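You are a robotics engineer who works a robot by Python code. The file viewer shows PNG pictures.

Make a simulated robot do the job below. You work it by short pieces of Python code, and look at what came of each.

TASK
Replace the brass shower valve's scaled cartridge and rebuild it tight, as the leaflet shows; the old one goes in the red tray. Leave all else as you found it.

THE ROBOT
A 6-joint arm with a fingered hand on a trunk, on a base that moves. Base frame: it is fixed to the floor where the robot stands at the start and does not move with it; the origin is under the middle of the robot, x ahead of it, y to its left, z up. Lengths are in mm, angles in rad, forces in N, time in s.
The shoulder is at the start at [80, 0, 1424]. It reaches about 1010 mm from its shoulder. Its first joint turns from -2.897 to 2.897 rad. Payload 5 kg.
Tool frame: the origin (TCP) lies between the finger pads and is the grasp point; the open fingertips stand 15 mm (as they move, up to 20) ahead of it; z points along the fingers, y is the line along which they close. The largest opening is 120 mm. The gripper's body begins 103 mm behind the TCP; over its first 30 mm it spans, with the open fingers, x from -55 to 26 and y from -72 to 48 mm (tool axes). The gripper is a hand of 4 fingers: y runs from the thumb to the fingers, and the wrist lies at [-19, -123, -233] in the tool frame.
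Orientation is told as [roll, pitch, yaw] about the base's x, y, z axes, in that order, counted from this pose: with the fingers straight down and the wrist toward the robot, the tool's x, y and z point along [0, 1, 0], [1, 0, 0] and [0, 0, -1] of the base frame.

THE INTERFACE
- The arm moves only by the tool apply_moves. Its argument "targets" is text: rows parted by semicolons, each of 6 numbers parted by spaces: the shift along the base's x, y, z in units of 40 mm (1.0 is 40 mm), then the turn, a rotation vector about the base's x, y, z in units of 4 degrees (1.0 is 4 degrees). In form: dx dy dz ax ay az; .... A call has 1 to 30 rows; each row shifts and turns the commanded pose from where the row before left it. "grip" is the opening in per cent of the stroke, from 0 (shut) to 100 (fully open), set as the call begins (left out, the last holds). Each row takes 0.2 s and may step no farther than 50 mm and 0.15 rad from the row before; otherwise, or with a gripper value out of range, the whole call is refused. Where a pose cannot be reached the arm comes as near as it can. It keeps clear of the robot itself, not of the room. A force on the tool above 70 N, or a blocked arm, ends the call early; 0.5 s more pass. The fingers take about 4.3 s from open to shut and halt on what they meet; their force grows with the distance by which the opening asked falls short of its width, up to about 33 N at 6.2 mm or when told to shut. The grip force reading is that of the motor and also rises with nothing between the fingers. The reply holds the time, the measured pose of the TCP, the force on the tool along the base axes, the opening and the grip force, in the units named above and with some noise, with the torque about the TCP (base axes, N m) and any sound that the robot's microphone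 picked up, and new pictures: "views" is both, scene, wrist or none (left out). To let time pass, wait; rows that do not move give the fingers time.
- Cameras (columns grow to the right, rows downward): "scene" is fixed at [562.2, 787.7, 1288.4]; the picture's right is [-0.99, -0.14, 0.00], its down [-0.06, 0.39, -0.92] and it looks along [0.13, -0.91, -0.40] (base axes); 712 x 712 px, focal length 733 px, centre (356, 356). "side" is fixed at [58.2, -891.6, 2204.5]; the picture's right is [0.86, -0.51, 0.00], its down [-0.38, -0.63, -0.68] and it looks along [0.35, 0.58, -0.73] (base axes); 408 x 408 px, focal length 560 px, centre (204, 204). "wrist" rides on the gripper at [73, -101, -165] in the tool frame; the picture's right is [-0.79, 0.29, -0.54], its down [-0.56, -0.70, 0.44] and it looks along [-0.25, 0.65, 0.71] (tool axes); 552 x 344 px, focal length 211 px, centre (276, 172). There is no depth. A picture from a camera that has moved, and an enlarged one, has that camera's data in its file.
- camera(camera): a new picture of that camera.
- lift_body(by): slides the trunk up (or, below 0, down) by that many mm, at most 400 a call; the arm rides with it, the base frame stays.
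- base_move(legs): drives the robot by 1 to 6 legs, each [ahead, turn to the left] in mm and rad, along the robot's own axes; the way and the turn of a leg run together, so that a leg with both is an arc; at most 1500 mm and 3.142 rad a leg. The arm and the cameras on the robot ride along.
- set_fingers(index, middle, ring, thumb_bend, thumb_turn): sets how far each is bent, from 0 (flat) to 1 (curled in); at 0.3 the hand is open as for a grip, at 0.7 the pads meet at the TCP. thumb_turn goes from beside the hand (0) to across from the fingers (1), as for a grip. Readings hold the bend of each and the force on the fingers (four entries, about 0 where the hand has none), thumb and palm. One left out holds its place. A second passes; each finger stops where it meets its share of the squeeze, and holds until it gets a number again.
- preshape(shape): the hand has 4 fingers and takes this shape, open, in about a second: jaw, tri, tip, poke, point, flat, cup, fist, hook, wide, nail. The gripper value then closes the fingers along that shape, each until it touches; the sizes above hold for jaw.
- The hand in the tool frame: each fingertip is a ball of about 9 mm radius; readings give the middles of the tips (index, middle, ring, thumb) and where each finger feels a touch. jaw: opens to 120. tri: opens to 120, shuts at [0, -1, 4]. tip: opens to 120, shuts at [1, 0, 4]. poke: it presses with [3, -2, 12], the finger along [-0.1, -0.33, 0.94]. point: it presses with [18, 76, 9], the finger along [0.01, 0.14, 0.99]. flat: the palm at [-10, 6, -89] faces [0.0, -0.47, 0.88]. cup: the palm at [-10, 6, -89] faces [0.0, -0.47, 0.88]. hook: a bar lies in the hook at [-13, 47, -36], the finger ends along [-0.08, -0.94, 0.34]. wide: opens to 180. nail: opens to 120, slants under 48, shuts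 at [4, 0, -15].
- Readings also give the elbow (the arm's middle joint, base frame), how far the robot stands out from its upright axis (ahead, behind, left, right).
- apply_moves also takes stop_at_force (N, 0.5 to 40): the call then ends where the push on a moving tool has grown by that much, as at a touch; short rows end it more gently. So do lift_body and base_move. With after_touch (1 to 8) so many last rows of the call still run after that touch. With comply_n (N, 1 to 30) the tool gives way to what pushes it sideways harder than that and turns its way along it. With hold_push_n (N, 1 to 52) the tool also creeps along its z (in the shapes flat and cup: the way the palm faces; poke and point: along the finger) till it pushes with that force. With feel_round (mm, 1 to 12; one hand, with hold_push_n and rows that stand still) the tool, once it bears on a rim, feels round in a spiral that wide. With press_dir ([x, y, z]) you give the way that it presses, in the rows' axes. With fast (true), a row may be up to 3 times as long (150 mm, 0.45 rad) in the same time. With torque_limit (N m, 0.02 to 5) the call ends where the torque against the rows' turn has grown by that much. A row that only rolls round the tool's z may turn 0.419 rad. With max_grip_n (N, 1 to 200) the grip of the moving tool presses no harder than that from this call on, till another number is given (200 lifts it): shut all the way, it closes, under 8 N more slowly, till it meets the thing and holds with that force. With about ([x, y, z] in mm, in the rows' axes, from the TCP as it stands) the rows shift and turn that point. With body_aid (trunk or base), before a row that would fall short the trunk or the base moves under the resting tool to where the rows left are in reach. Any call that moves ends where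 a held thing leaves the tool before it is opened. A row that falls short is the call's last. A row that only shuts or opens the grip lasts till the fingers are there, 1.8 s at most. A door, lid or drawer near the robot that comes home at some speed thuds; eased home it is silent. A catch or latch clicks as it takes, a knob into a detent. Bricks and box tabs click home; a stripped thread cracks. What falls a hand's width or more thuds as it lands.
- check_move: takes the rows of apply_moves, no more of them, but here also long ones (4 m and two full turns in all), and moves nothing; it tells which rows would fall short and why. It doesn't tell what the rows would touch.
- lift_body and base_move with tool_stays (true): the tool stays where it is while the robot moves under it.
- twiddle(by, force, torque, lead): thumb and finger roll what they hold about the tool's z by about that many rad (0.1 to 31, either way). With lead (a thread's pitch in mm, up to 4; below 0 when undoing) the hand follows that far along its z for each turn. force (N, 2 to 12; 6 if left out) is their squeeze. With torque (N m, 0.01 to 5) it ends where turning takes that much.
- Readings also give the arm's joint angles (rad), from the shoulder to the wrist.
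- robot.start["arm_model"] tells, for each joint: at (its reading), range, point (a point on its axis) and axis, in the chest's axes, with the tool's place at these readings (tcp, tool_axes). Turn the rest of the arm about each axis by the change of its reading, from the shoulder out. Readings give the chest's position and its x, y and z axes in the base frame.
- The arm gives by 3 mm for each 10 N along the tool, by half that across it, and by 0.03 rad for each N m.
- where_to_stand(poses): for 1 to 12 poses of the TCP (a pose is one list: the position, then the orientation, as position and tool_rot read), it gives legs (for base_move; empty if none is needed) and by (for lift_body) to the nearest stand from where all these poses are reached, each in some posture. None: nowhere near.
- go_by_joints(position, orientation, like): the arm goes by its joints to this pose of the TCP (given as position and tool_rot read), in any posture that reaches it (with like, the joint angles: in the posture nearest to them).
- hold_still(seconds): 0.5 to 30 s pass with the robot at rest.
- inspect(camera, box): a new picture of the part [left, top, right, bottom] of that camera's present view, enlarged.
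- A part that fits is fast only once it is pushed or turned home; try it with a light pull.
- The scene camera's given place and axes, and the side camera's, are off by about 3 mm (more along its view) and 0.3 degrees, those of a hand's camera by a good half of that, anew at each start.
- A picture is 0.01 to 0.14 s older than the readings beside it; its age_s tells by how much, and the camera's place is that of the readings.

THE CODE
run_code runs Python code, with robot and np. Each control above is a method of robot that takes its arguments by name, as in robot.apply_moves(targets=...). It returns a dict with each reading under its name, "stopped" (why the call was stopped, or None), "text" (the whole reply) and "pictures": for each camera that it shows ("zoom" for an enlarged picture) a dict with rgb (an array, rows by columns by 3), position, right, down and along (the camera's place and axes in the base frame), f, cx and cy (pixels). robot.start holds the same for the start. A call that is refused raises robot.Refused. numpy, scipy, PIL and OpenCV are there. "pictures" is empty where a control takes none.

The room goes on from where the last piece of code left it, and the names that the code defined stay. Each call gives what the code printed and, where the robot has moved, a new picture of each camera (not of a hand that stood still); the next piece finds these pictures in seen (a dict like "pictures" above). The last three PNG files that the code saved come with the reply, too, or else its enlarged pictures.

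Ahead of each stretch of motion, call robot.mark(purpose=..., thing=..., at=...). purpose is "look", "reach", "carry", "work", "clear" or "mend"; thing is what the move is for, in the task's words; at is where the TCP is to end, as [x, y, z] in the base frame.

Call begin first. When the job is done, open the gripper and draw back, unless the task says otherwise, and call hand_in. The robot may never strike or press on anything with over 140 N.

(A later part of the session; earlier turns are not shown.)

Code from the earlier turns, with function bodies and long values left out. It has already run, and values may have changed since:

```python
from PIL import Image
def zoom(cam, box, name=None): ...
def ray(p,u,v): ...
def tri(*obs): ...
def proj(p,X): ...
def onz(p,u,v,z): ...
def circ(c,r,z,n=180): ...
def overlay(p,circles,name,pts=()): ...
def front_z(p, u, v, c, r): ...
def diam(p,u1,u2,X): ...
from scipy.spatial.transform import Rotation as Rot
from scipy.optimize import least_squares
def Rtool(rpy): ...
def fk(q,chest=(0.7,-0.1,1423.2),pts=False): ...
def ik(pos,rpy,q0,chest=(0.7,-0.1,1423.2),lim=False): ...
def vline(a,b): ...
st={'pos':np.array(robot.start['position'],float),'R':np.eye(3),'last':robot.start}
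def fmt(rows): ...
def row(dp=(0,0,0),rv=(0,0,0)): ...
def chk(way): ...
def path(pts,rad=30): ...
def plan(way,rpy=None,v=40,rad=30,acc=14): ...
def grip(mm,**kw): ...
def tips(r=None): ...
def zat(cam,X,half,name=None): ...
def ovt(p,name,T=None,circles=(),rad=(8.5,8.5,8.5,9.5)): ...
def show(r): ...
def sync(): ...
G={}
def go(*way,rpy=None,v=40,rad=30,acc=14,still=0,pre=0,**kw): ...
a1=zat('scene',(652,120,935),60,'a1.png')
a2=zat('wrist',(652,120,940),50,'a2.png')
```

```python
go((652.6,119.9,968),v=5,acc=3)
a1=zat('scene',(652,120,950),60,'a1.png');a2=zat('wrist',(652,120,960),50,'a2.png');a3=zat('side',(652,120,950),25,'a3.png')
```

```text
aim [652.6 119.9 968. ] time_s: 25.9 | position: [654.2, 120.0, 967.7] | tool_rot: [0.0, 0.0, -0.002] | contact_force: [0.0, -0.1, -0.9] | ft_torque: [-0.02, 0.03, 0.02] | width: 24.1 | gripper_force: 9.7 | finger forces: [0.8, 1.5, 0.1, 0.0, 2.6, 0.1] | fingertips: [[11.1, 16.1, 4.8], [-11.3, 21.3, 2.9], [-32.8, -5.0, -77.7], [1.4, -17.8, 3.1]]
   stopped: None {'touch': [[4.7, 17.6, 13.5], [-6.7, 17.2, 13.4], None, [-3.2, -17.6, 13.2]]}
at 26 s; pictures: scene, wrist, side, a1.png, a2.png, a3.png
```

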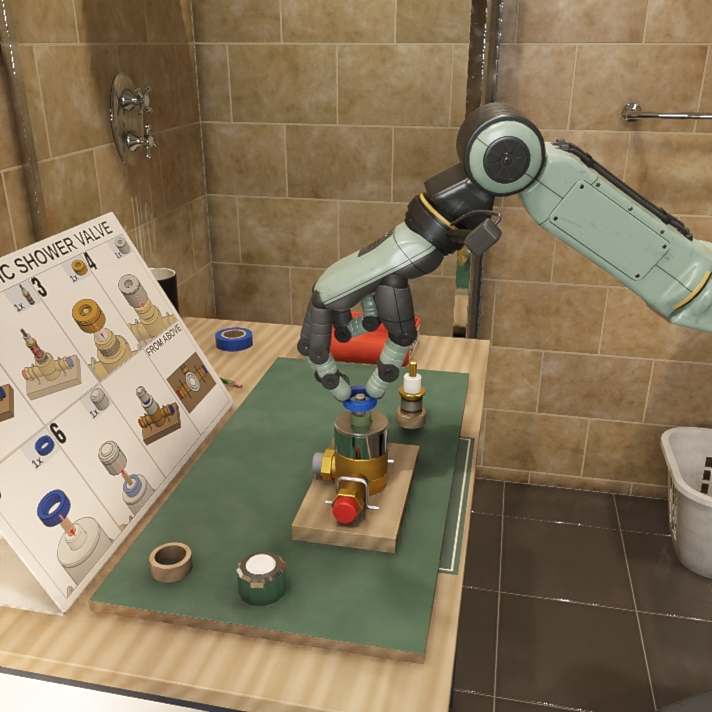

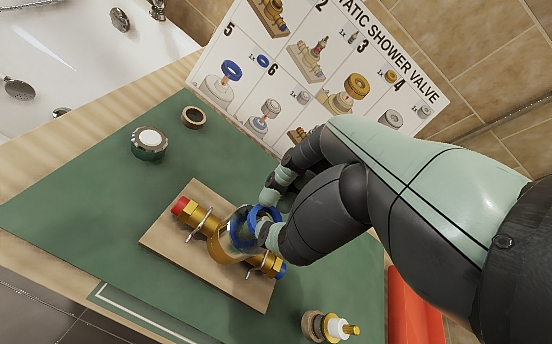

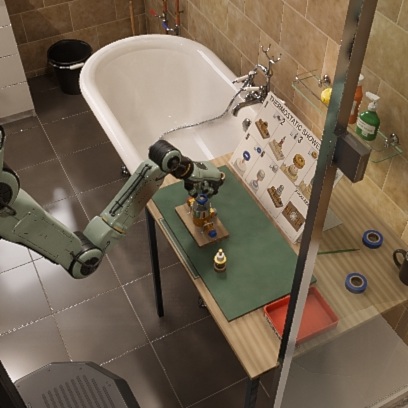

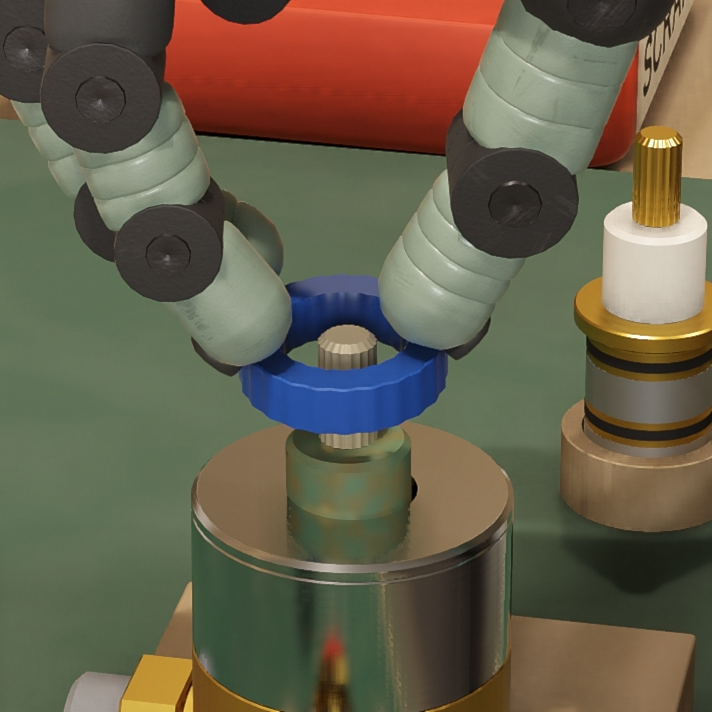

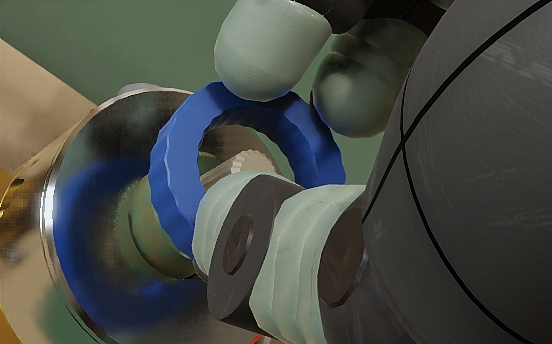

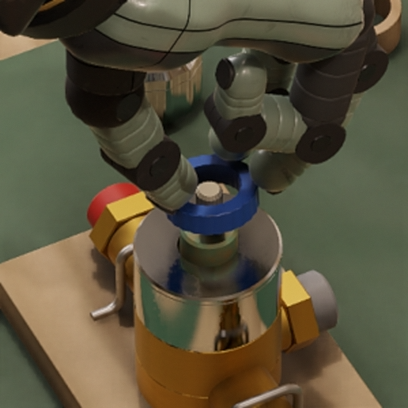

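```python
def circ3(c,n,r,N=360):
    n=np.array(n,float);n/=np.linalg.norm(n);a=np.cross([0,1,0],n);a/=np.linalg.norm(a);b=np.cross(n,a)
    t=np.linspace(0,2*np.pi,N);return np.array(c)+r*(np.outer(np.cos(t),a)+np.outer(np.sin(t),b))
def fitpose(obs,c0,tilt=True):
    # obs: (picture, radius, height along the axis, edge points)
    def f(x):
        n=np.array([x[3],x[4],1.]) if tilt else np.array([0,0,1.]);n/=np.linalg.norm(n);res=[]
        for p,r,h,pts in obs:
            uv=proj(p,circ3(x[:3]+h*n,n,r,1440));sc_=((x[:3]-p['position'])@p['along'])/p['f']
            for q in pts:
                d=np.linalg.norm(uv-q,axis=1);i=min(d.argmin(),len(uv)-2);t=uv[i+1]-uv[i];t/=np.linalg.norm(t)
                e=np.array(q)-uv[i];res.append((t[0]*e[1]-t[1]*e[0])*sc_)
        return np.r_[res,x[3:]*0.01]
    s=least_squares(f,np.r_[c0,0,0],diff_step=None,x_scale=[1,1,1,.05,.05])
    return s.x,np.sqrt(np.mean(s.fun**2))
def intool(X,r=None):
    r=r or st['last'];return Rtool(r['tool_rot']).T@(np.array(X)-r['position'])
x,e=fitpose([(a1,17.8,0,[(344,274),(305,280),(344,390),(300,387),(400,379),(447,345),(262,372)]),
             (a2,17.8,0,[(167,150),(178,110),(205,85),(176,195),(190,220),(345,170),(330,140)]),
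             (a3,17.8,0,[(210,154),(240,162),(212,216),(240,208),(185,212)])],[653,119,956])
print(x,e,intool(x[:3]))
k1=zat('scene',(720,280,850),60);k2=zat('wrist',(720,280,860),46,'k2.png')
Image.fromarray(k1['rgb']).save('k1.png')
```

```text
[654.43 123.51 956.41   0.02   0.13] 1.0039768175428332 [ 3.51  0.22 11.29]
at 26 s; pictures: k2.png, k1.png
```

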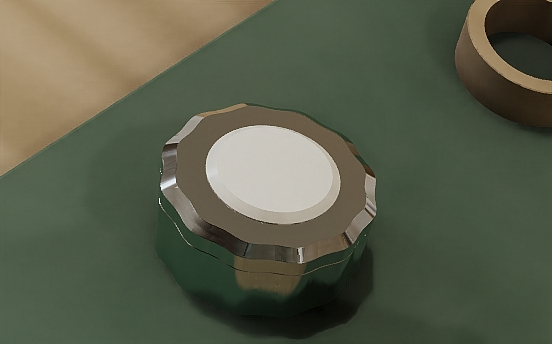

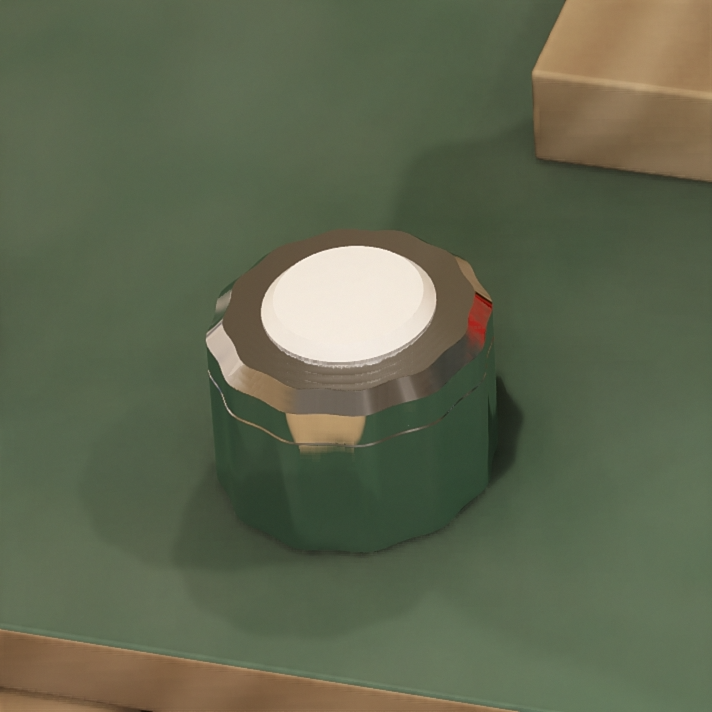

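```python
PICS=[('k1',k1),('k2',k2),('ringheld',a1,a2,a3)]
robot.mark(purpose='carry',thing='blue ring',at=[719.5,279.5,886])
go((652.6,119.9,1012),(719.5,279.5,975),(719.5,279.5,893),rad=28,acc=7,v=28)
a1=zat('scene',(720,280,872),60,'a1.png');a2=zat('wrist',(720,280,872),46,'a2.png');a3=zat('side',(720,280,872),25,'a3.png')
```

```text
aim [719.5 279.5 893. ] time_s: 29.1 | position: [721.7, 279.2, 892.1] | tool_rot: [0.0, 0.001, -0.002] | contact_force: [0.0, 0.0, -0.2] | ft_torque: [0.01, 0.0, 0.02] | width: 24.9 | gripper_force: 9.8 | finger forces: [1.2, 1.5, 0.1, 0.0, 2.9, 0.0] | fingertips: [[11.1, 16.1, 4.8], [-11.0, 20.3, 3.1], [-32.8, -5.0, -77.7], [0.3, -16.6, 1.0]]
   stopped: None {'touch': [[5.2, 16.7, 14.3], [-5.8, 16.7, 13.0], None, [-3.2, -17.4, 11.6]]}
at 29 s; pictures: scene, wrist, side, a1.png, a2.png, a3.png
```

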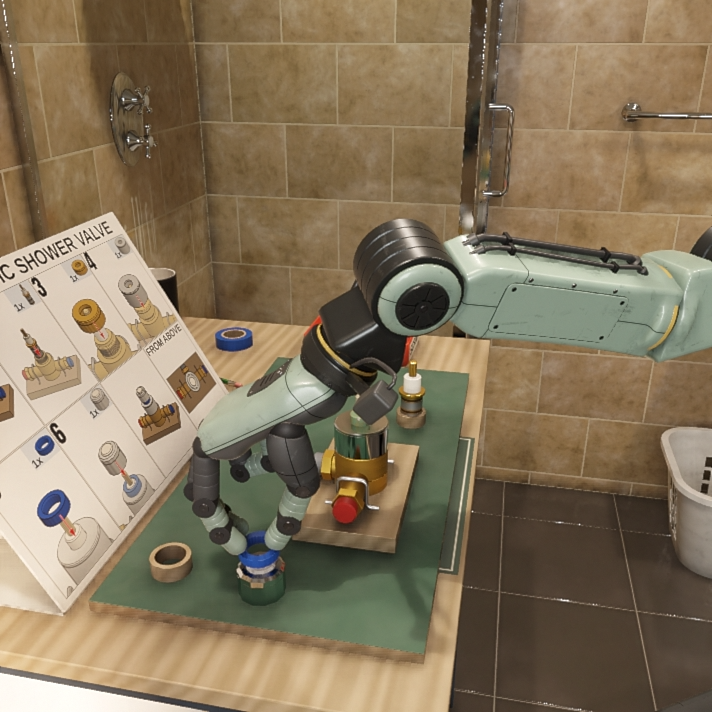

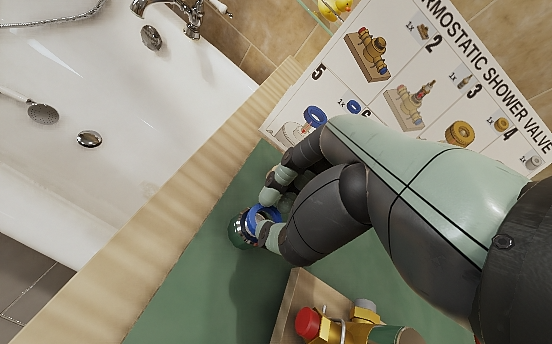

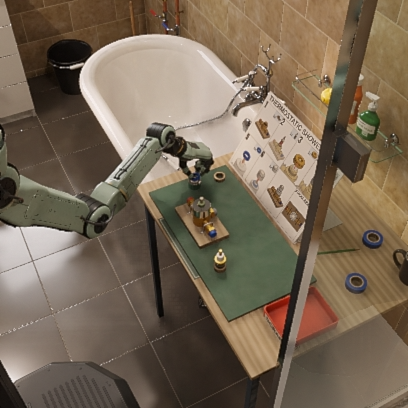

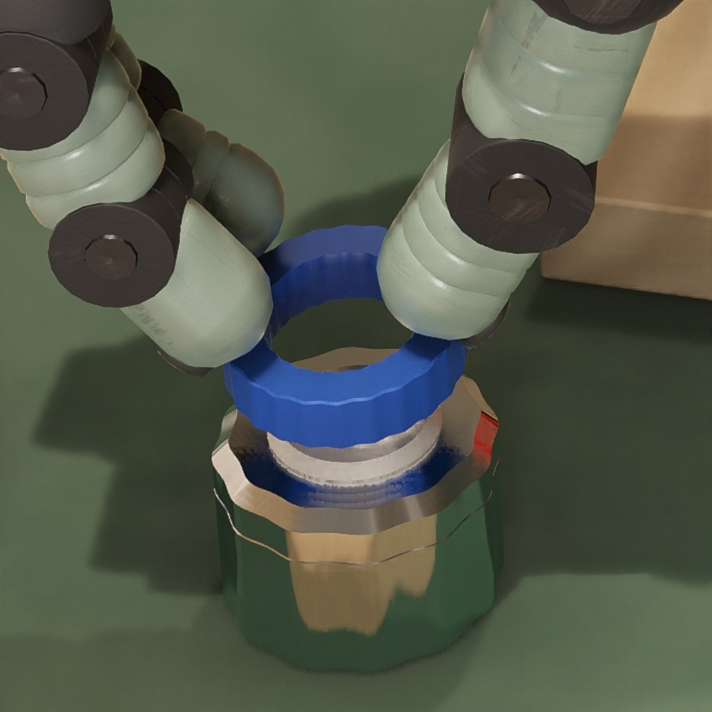

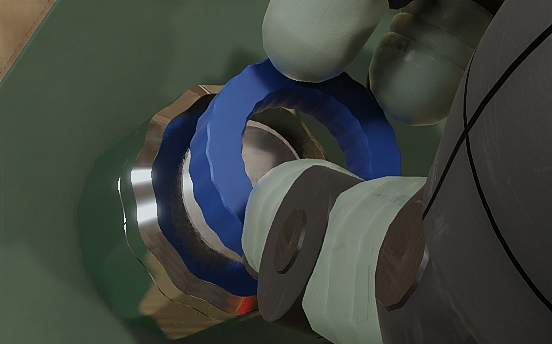

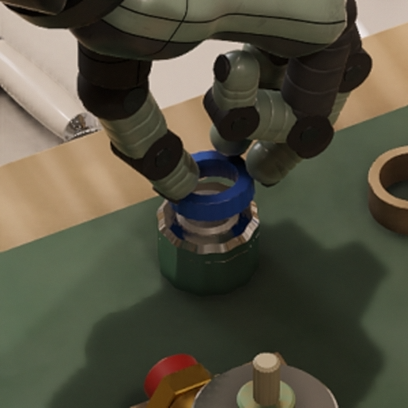

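```python
print('ring top',tri((a1,343,315),(a3,215,178)),tri((a1,343,315),(a2,305,158)))
print('knob top',tri((a1,355,428),(a3,208,215)),tri((a1,355,428),(a2,245,193)))
print('knob cap',tri((k1,348,300),(k2,275,168)))
```

```text
ring top (array([723.3, 281.7, 882. ]), [2.3, 2.3]) (array([721.8, 278.8, 878.5]), [0.3, 0.3])
knob top (array([721.2, 282.6, 861.7]), [1.2, 1.2]) (array([721.1, 279.1, 858. ]), [0.3, 0.3])
knob cap (array([720.4, 280.5, 860.8]), [0.6, 0.6])
at 29 s; pictures: none, as the robot has not moved
```

```python
go((719.2,280.3,881),v=2,acc=2,stop_at_force=1.5)
a1=zat('scene',(720,280,868),60,'a1.png');a2=zat('wrist',(720,280,868),46,'a2.png')
```

```text
aim [719.2 280.3 881.9] time_s: 31.2 | position: [720.2, 281.2, 881.9] | tool_rot: [0.0, 0.0, -0.002] | contact_force: [-0.6, 0.0, -0.1] | ft_torque: [0.04, -0.02, 0.01] | width: 25.2 | gripper_force: 10.0 | finger forces: [1.9, 1.2, 0.0, 0.0, 3.7, 0.1] | fingertips: [[11.1, 16.1, 4.8], [-11.0, 20.3, 3.1], [-32.8, -5.0, -77.7], [0.3, -16.6, 1.0]]
   stopped: stopped in row 7: the force on the tool changed by as much as was asked; the commanded pose now lies on the row's line, as far along as the tool got {'touch': [[7.7, 16.3, 12.6], [-5.5, 16.5, 12.1], None, [-3.0, -17.5, 12.3]], 'stopped in row 7': "the force on the tool changed by as much as was asked; the commanded pose now lies on the row's line, as far along as the tool got"}
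at 31 s; pictures: scene, wrist, side, a1.png, a2.png
```

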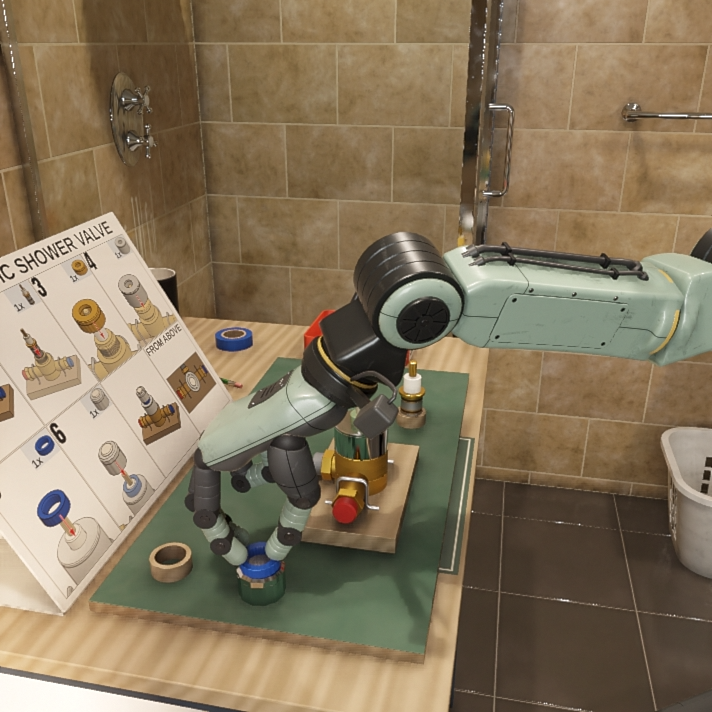

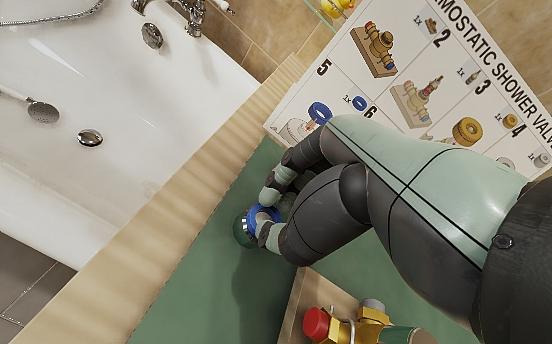

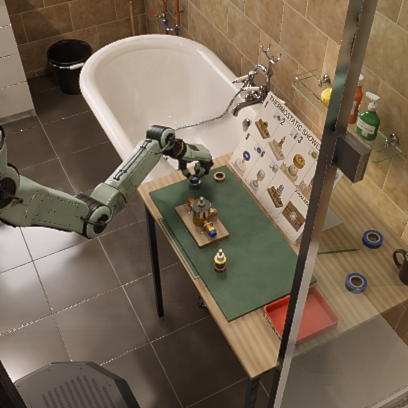

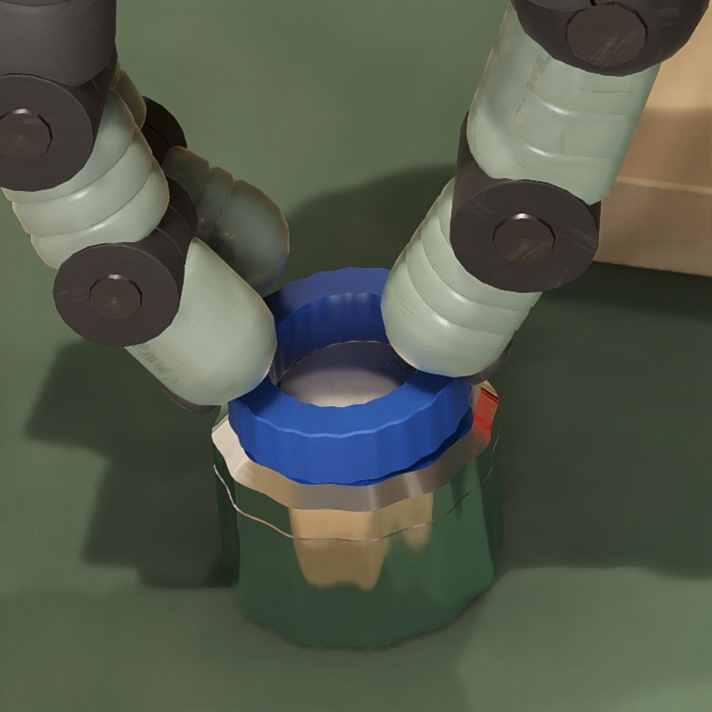

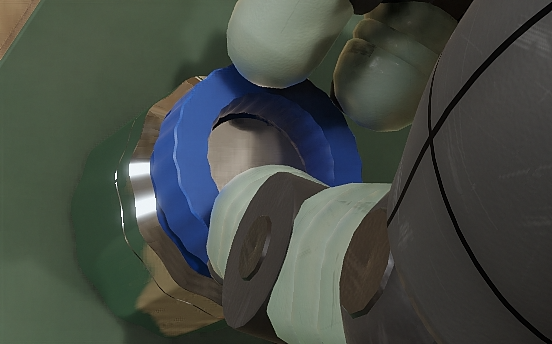

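```python
robot.mark(purpose='clear',thing='blue ring',at=[719.2,280.3,885])
r=go((719.2,280.3,884.5),v=0.9,acc=0.6,pre=1,grip=46/1.2)
if r['width']>40 and max(r['finger forces'])<0.5:
    robot.mark(purpose='reach',thing='chrome sleeve',at=[652.5,119.7,917])
    go((719.2,280.3,990),(652.3,119.9,1005),(652.3,119.9,917),rad=35,acc=11,grip=74/1.2)
a1=zat('scene',(652,120,925),65,'a1.png');a2=zat('wrist',(652,120,925),60,'a2.png');a3=zat('scene',(720,280,860),60,'a3.png')
```

```text
aim [719.2 280.3 884.5] time_s: 32.9 | position: [720.9, 278.4, 884.5] | tool_rot: [0.0, 0.0, -0.002] | contact_force: [0.3, -0.3, 0.8] | ft_torque: [-0.02, 0.02, 0.01] | width: 45.1 | gripper_force: 0.0 | finger forces: [0.0, 0.0, 0.0, 0.0, 0.0, 0.0] | fingertips: [[11.0, 32.4, 4.8], [-10.6, 31.9, 5.1], [-33.1, -8.7, -65.2], [-0.2, -32.8, 4.2]]
aim [652.3 119.9 917. ] time_s: 35.8 | position: [653.6, 116.7, 917.9] | tool_rot: [0.0, 0.001, -0.002] | contact_force: [-0.5, 0.1, 0.0] | ft_torque: [0.0, 0.0, -0.03] | width: 72.4 | gripper_force: 0.0 | finger forces: [0.1, 0.0, 0.0, 0.0, 0.1, 0.0] | fingertips: [[11.0, 46.4, 4.4], [-10.6, 45.7, 6.0], [-33.1, -8.7, -65.2], [0.9, -46.3, 3.6]]
at 36 s; pictures: scene, wrist, side, a1.png, a2.png, a3.png
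```

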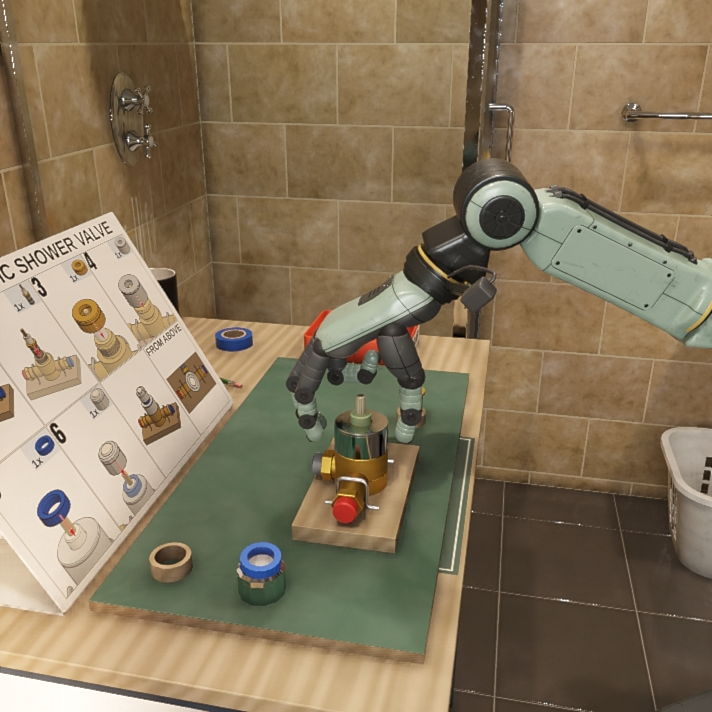

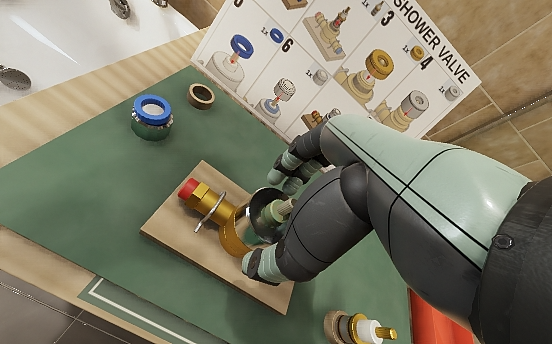

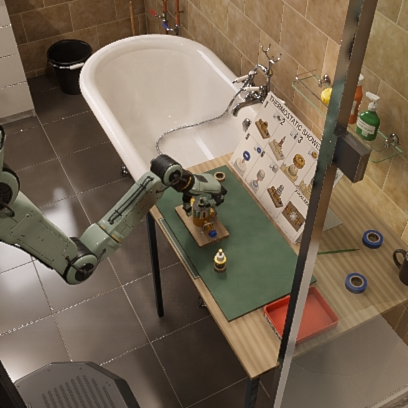

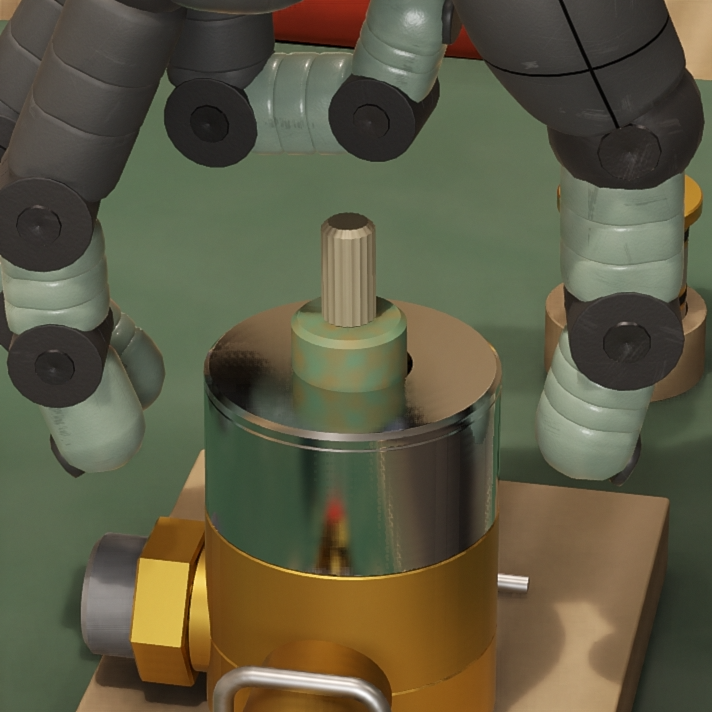

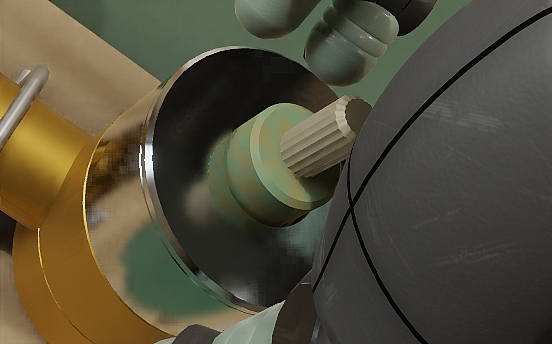

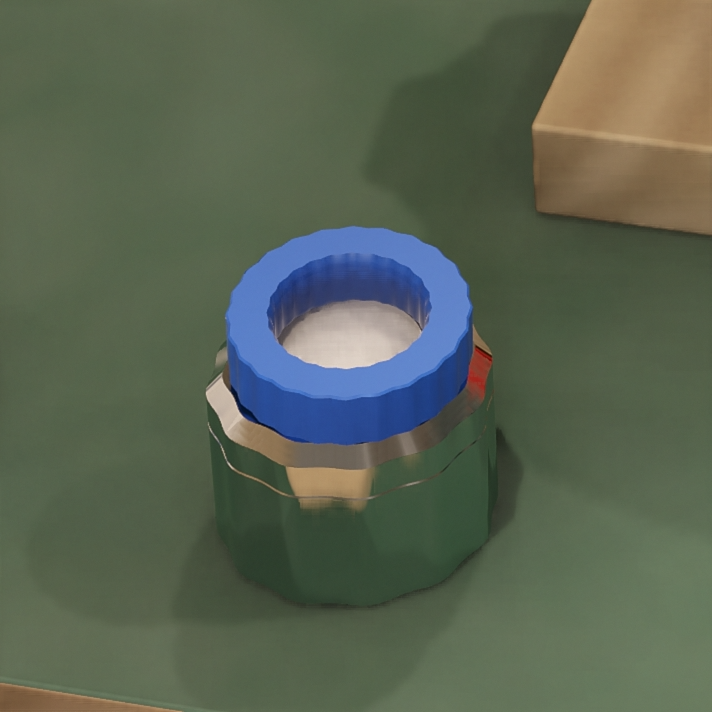

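```python
st['pos']+=np.array([0.9,-0.8,0])
go((652.3,119.9,917),grip=0,max_grip_n=16,still=7)
G['sleeve']=dict(r=st['last'])
robot.mark(purpose='work',thing='chrome sleeve',at=[652.3,119.9,925])
go((652.3,119.9,925),v=2.5,acc=2)
a1=zat('scene',(652,120,925),65,'a1.png');a2=zat('wrist',(652,120,925),60,'a2.png')
```

```text
aim [652.3 119.9 917. ] time_s: 37.8 | position: [653.1, 119.5, 917.6] | tool_rot: [0.0, 0.0, -0.002] | contact_force: [-0.1, 0.2, -0.4] | ft_torque: [-0.02, -0.06, 0.02] | width: 48.6 | gripper_force: 15.8 | finger forces: [7.1, 8.3, 0.0, 0.1, 15.5, 0.0] | fingertips: [[10.8, 31.0, 5.2], [-10.7, 31.0, 5.0], [-33.5, -7.8, -73.2], [-0.4, -38.0, 3.3]]
   stopped: None {'mean force': [0.23, -0.03, -0.04], 'touch': [[8.6, 25.0, 4.0], [-9.7, 25.1, 4.4], None, [-0.5, -29.7, 3.7]]}
aim [652.3 119.9 925. ] time_s: 38.8 | position: [652.4, 119.8, 925.4] | tool_rot: [0.0, 0.0, -0.002] | contact_force: [1.6, 0.1, -0.9] | ft_torque: [0.03, 0.0, -0.01] | width: 48.0 | gripper_force: 15.6 | finger forces: [7.0, 8.2, 0.0, 0.0, 15.7, 0.0] | fingertips: [[10.8, 31.0, 5.2], [-10.7, 31.0, 5.0], [-32.4, -4.8, -78.2], [-0.4, -38.0, 3.3]]
   stopped: None {'touch': [[9.5, 25.7, 5.1], [-9.7, 24.9, 5.1], None, [0.2, -30.0, 3.2]], 'heard': 'pop'}
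at 39 s; pictures: scene, wrist, side, a1.png, a2.png
```

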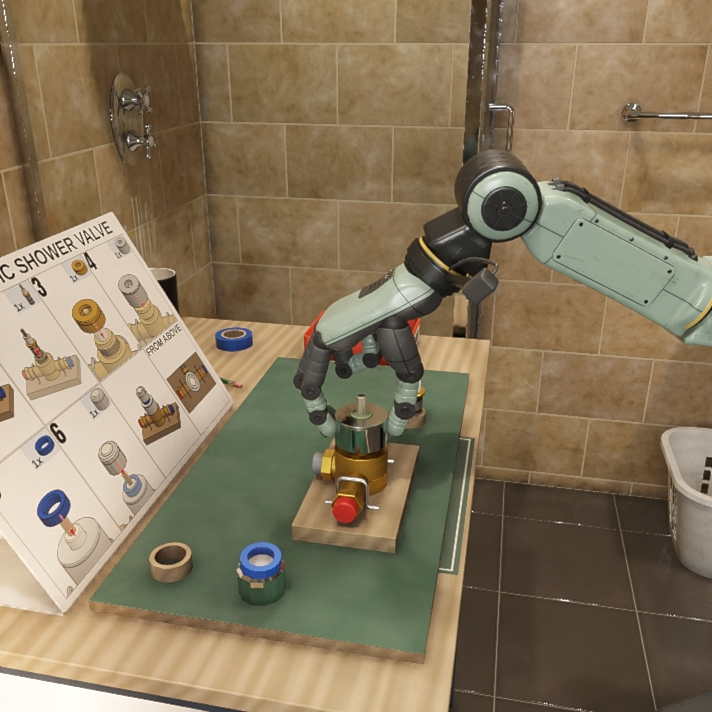

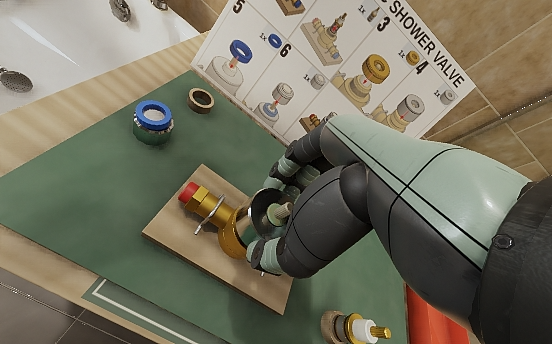

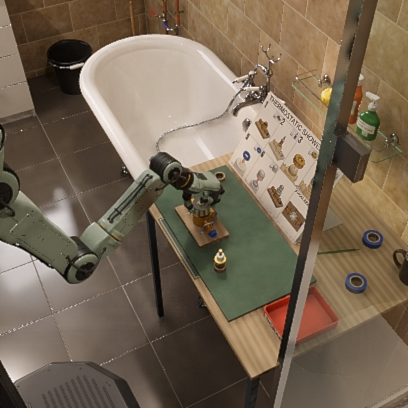

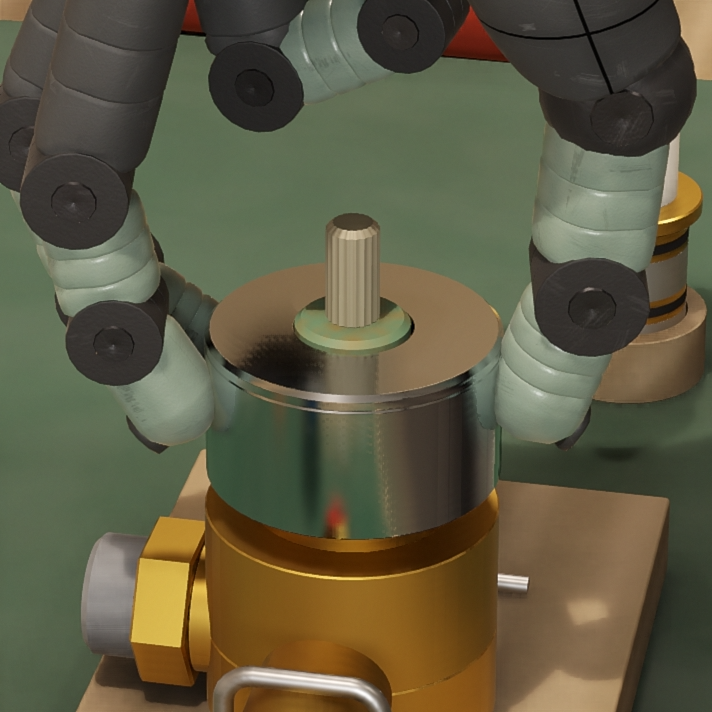

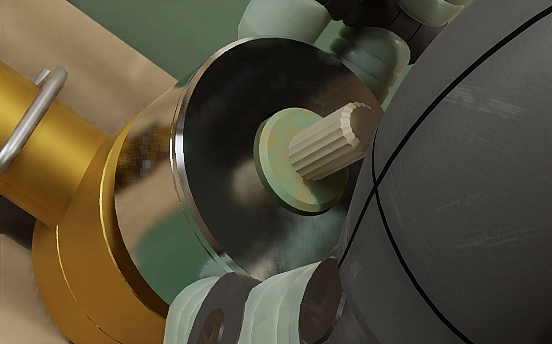

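```python
G['sleeve'].update(free=st['last'],scene=a1,wrist=a2)
robot.mark(purpose='carry',thing='chrome sleeve',at=[616,283,855])
go((652.6,119.9,1014),(616,283,985),(616,283,863),rad=26,acc=7,v=36)
go((616,283,849),v=2,acc=2,stop_at_force=2.5)
a1=zat('scene',(616,283,850),70,'a1.png');a3=zat('side',(652,120,920),25,'a3.png')
```

```text
aim [616. 283. 863.] time_s: 42.2 | position: [616.9, 283.1, 863.9] | tool_rot: [0.0, 0.001, -0.002] | contact_force: [-0.3, 0.2, 0.0] | ft_torque: [-0.01, -0.03, -0.03] | width: 48.1 | gripper_force: 16.0 | finger forces: [7.1, 8.1, 0.0, 0.0, 15.5, 0.0] | fingertips: [[10.8, 31.0, 5.2], [-10.7, 31.0, 5.0], [-32.4, -4.8, -78.2], [-0.4, -38.0, 3.3]]
   stopped: None {'touch': [[9.7, 25.1, 4.4], [-9.6, 25.1, 5.5], None, [-0.7, -30.0, 2.9]]}
aim [616.  283.  855.1] time_s: 44.0 | position: [615.8, 284.5, 855.1] | tool_rot: [0.0, 0.0, -0.002] | contact_force: [-0.2, 0.5, 0.9] | ft_torque: [0.01, 0.0, -0.03] | width: 48.1 | gripper_force: 16.0 | finger forces: [7.3, 8.3, 0.0, 0.0, 15.5, 0.0] | fingertips: [[10.7, 31.0, 4.0], [-10.7, 31.0, 5.0], [-32.4, -4.8, -78.2], [-0.4, -38.0, 3.3]]
   stopped: stopped in row 7: the force on the tool changed by as much as was asked; the commanded pose now lies on the row's line, as far along as the tool got {'touch': [[8.9, 25.1, 3.9], [-8.8, 24.7, 5.7], None, [-0.4, -29.8, 3.5]], 'stopped in row 7': "the force on the tool changed by as much as was asked; the commanded pose now lies on the row's line, as far along as the tool got"}
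at 44 s; pictures: scene, wrist, side, a1.png, a3.png
```

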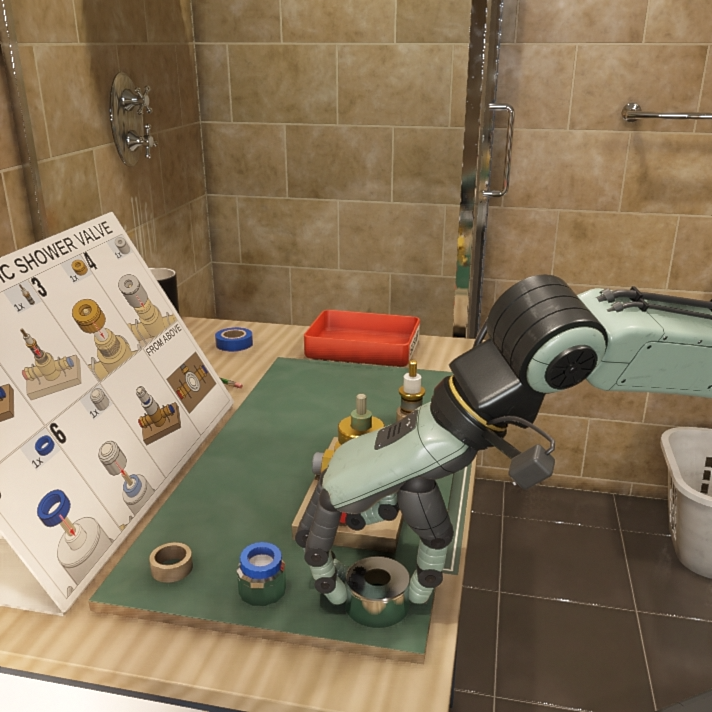

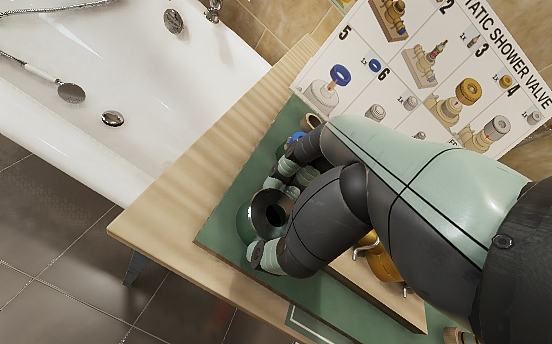

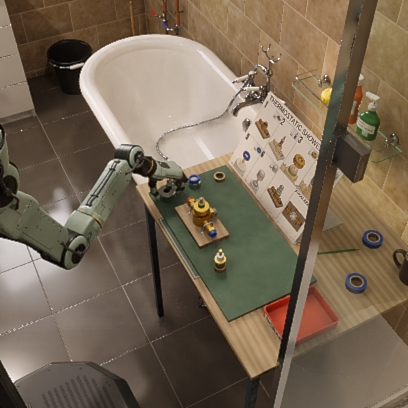

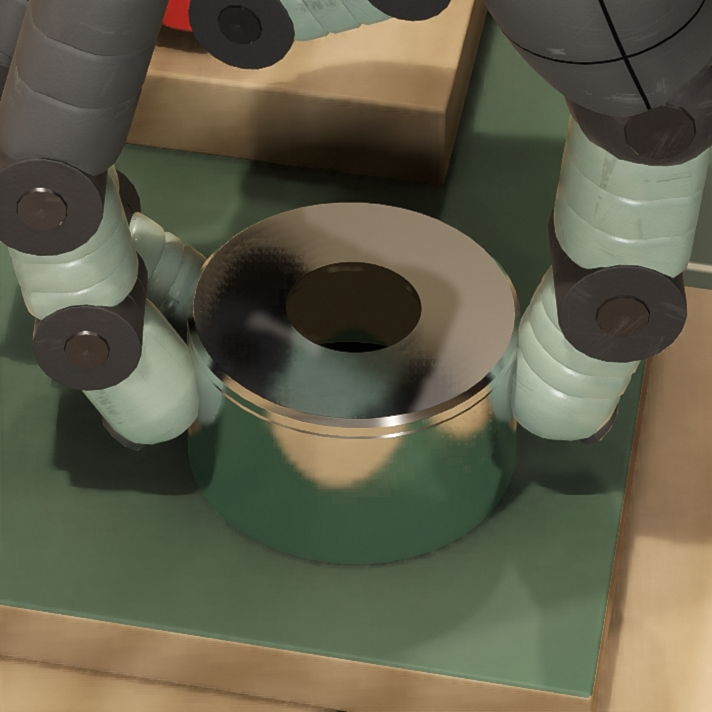

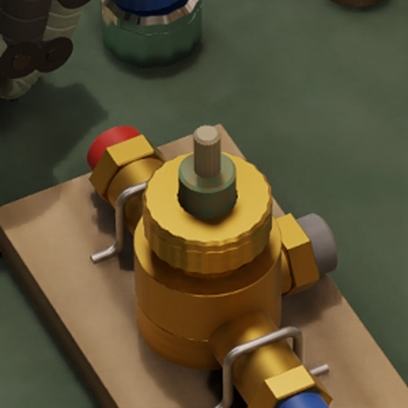

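```python
G['sleeve']['park']=st['last']
n1=zat('scene',(652,120,925),50,'n1.png')
Vs=onz(a3,207,133,955)[:2];print(Vs)
print('nut d',diam(a3,143,272,[*Vs,915]),'top',front_z(a3,208,245,Vs,23),'bottom',front_z(a3,208,275,Vs,24),'shoulder',front_z(a3,208,294,Vs,28))
overlay(a3,[(Vs,23,918),(Vs,24,902),(Vs,28,895)],'o1.png')
print(robot.check_move(targets=fmt([row((0,0,130)),row((36,-163,0),(0,0,-1.3)),row((0,0,-70)),row((0,0,1),(0,0,2.95))]))['text'])
```

```text
[655.3 123.2]
nut d 49.2 top 917.7 bottom 901.8 shoulder 895.4
would fall short: row 2 (row 2: joint 5 at its end (1 is at the shoulder); short by 4.0 mm and 0.035 rad; another posture of the arm reaches the last pose; with body_aid the robot looks for a place from which the rows are in reach)
fingertips at the last pose, as now bent (base frame): [[639.0, 150.0, 912.0], [660.0, 152.0, 911.0], [685.0, 118.0, 994.0], [655.0, 84.0, 913.0]]
at 44 s; pictures: scene, wrist, side, n1.png, o1.png
```

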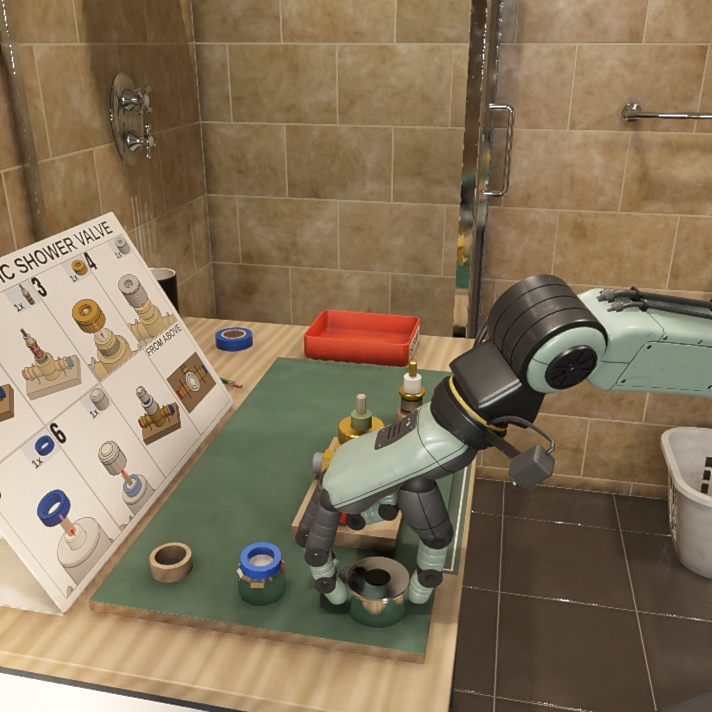

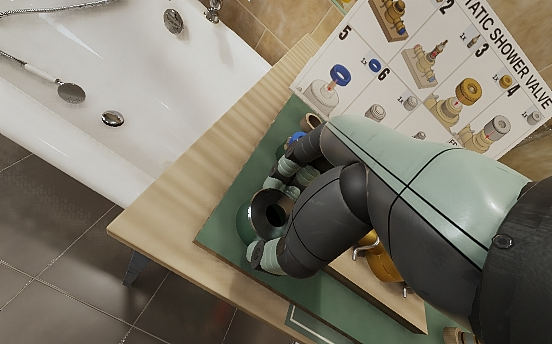

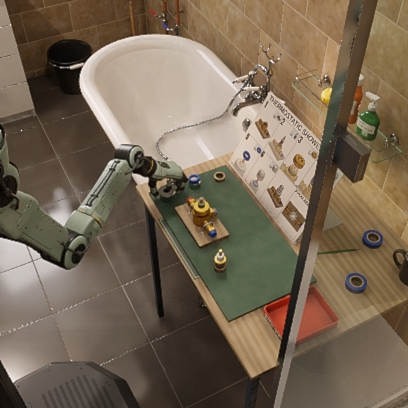

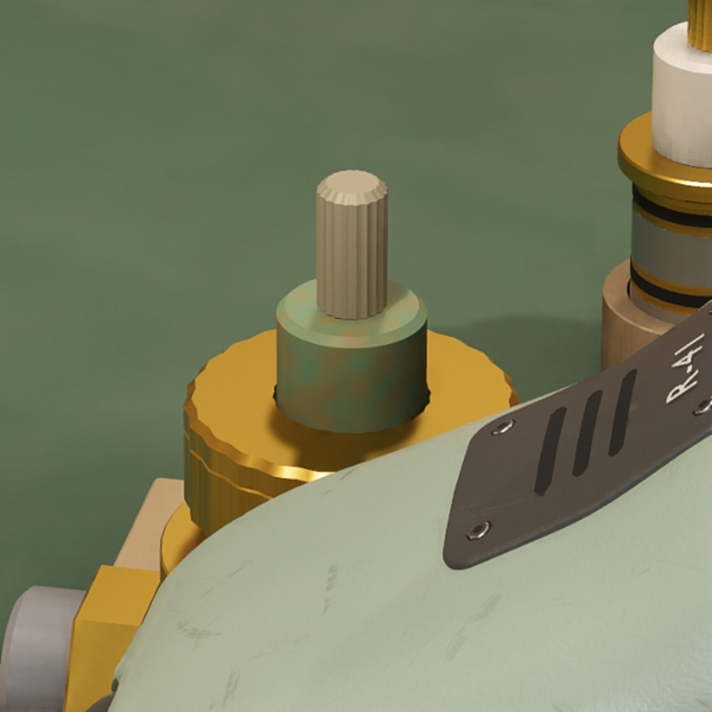

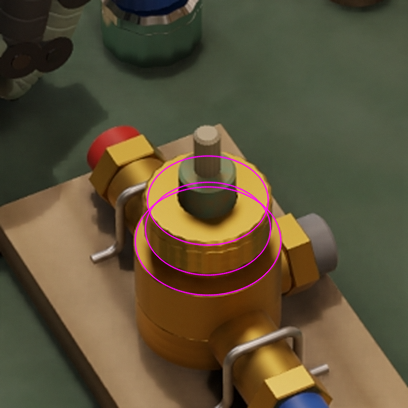

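```python
robot.mark(purpose='clear',thing='chrome sleeve',at=[616,283,900])
grip(68)
AX=np.array([652.0,119.6])
robot.mark(purpose='reach',thing='brass nut',at=[*AX,913.5])
go((615.3,283,985),(*AX,1002),(*AX,913.5),rpy=[0,0,-1.3],rad=35,acc=11,v=34)
print(st['last']['joint angles'],st['last']["joints allow a turn about the tool's z of"])
a1=zat('scene',(652,120,915),65,'a1.png');a2=zat('wrist',(652,120,915),60,'a2.png');a3=zat('side',(652,120,915),30,'a3.png')
```

```text
time_s: 45.5 | position: [615.8, 284.4, 855.0] | tool_rot: [0.0, 0.0, -0.002] | contact_force: [0.9, 0.5, 0.4] | ft_torque: [0.0, 0.01, 0.0] | width: 67.5 | gripper_force: 0.1 | finger forces: [0.0, 0.0, 0.0, 0.0, 0.0, 0.0] | fingertips: [[11.9, 42.0, 5.4], [-10.5, 43.0, 5.1], [-33.2, -8.3, -65.9], [-0.1, -43.5, 4.0]]
   stopped: None {'mean force': [0.15, -0.08, 0.27]}
aim [652.  119.6 913.5] time_s: 48.5 | position: [650.5, 121.3, 913.0] | tool_rot: [-0.003, 0.001, -1.298] | contact_force: [-0.2, 0.8, 0.0] | ft_torque: [0.01, 0.0, 0.0] | width: 67.8 | gripper_force: 0.0 | finger forces: [0.1, 0.0, 0.1, 0.0, 0.1, 0.0] | fingertips: [[11.9, 42.0, 5.4], [-10.5, 43.0, 5.1], [-33.0, -8.4, -65.0], [-0.1, -43.5, 4.0]]
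[-0.424, 0.51, 0.0, 1.347, -0.675, -1.89, 1.513] [0.175, -4.014]
at 49 s; pictures: scene, wrist, side, a1.png, a2.png, a3.png
```

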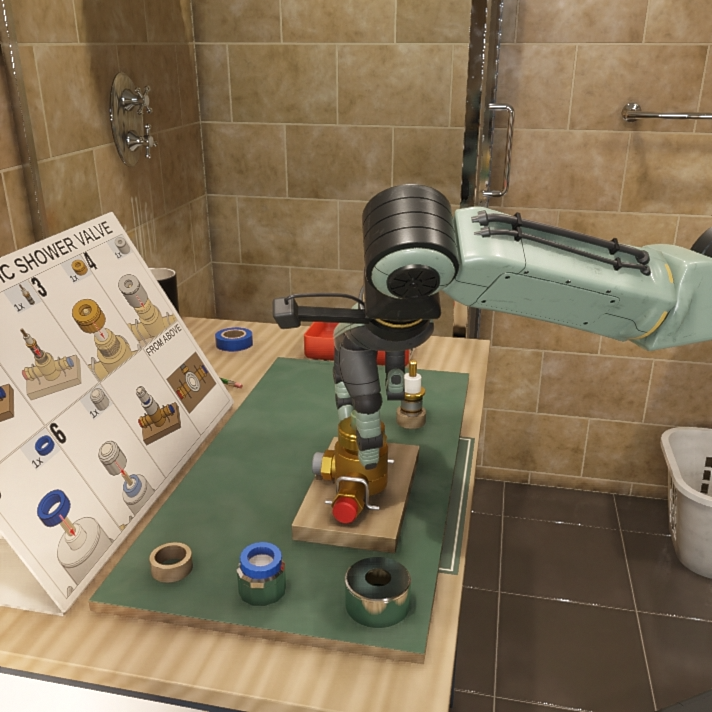

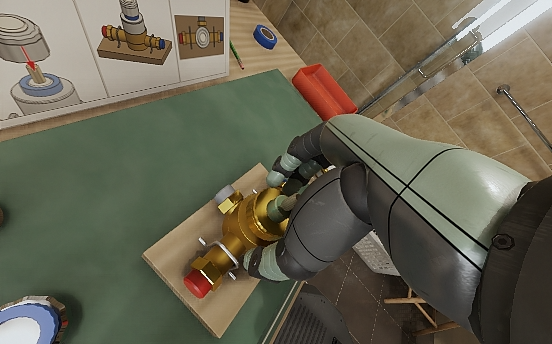

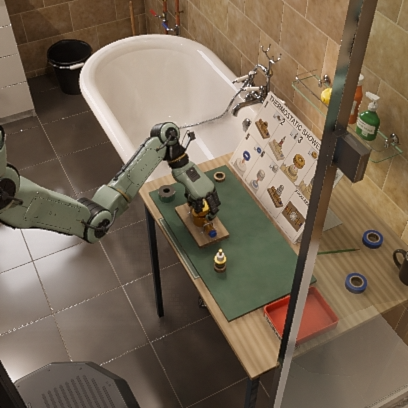

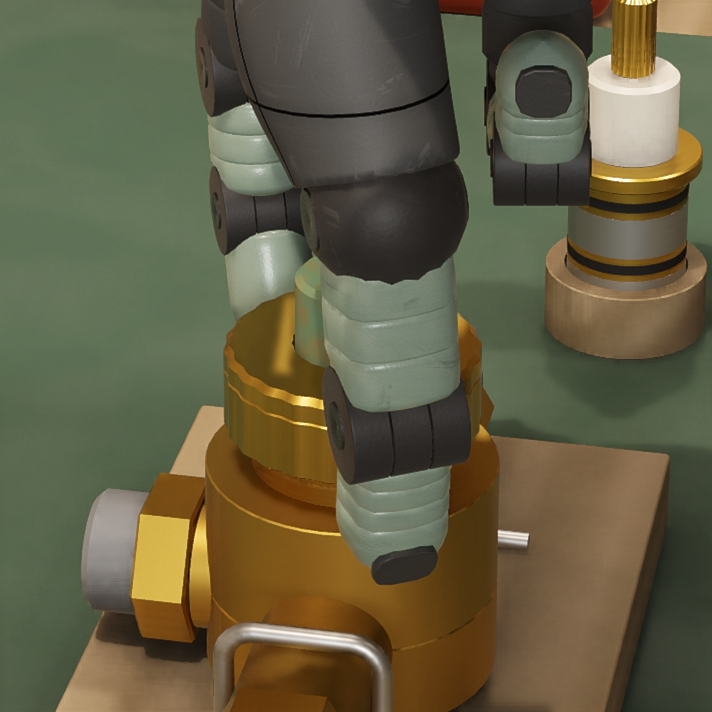

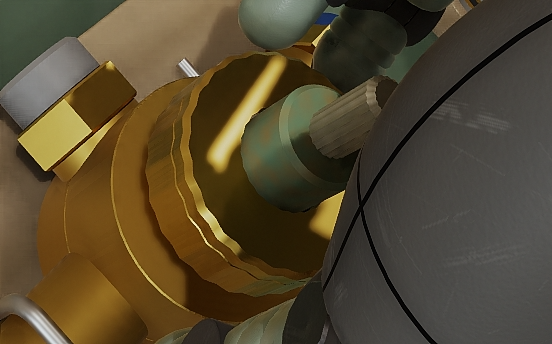

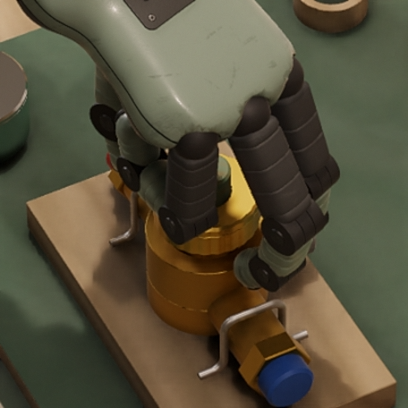

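```python
def yaw(): return Rot.from_matrix(st['R']).as_euler('xyz')[2]
def turn(to,step=0.14,dz=0,pre=0,still=0,ease=True,**kw):
    d=to-yaw();n=1
    while True:
        w=np.minimum(step,(step/2 if ease else step)*np.minimum(np.arange(1,n+1),np.arange(n,0,-1)))
        if w.sum()>=abs(d)-1e-9: break
        n+=1
    w=w/w.sum()
    r=robot.apply_moves(targets=fmt([row()]*pre+[row((0,0,dz*k),(0,0,d*k)) for k in w]+[row()]*still),**kw)
    y=to;st['pos'][2]+=dz
    if r['stopped']: y=r['tool_rot'][2]
    if r['stopped'] or 'hold_push_n' in kw: st['pos'][2]=r['position'][2]
    st['R']=Rot.from_euler('z',y).as_matrix()
    print('aim',st['pos'],round(y,2),end=' ');return show(r)
go((652.2,119.4,913.6),grip=0,max_grip_n=200,still=8)
robot.mark(purpose='work',thing='brass nut',at=[*AX,913.6])
turn(-0.8,step=0.08,torque_limit=1.5)
a1=zat('scene',(652,120,915),65,'a1.png');a2=zat('wrist',(652,120,915),60,'a2.png')
```

```text
aim [652.2 119.4 913.6] time_s: 51.9 | position: [650.7, 121.3, 912.9] | tool_rot: [-0.001, 0.002, -1.296] | contact_force: [-0.3, 1.6, 0.0] | ft_torque: [-0.01, -0.01, 0.03] | width: 38.8 | gripper_force: 33.3 | finger forces: [15.5, 14.5, 0.0, 0.1, 30.5, 0.0] | fingertips: [[11.0, 30.8, 4.4], [-12.1, 30.6, 4.3], [-33.1, -5.2, -77.7], [0.1, -28.4, 3.0]]
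   stopped: None {'mean force': [0.02, -0.04, -0.06], 'touch': [[9.2, 24.5, 3.9], [-9.3, 25.1, 3.7], None, [0.6, -22.4, 2.5]]}
aim [652.2 119.4 913.6] -0.8 time_s: 53.9 | position: [650.4, 120.5, 913.2] | tool_rot: [-0.001, 0.0, -0.798] | contact_force: [-2.6, 2.1, -0.4] | ft_torque: [-0.02, 0.0, -0.04] | width: 36.9 | gripper_force: 33.1 | finger forces: [14.2, 16.8, 0.0, 0.0, 33.1, 0.1] | fingertips: [[11.3, 29.1, 4.3], [-11.5, 29.8, 5.3], [-33.1, -5.2, -77.7], [-2.5, -28.8, 2.6]]
   stopped: None {'touch': [[9.7, 24.2, 3.5], [-10.1, 24.0, 5.2], None, [-1.3, -23.2, 3.4]]}
at 54 s; pictures: scene, wrist, side, a1.png, a2.png
```

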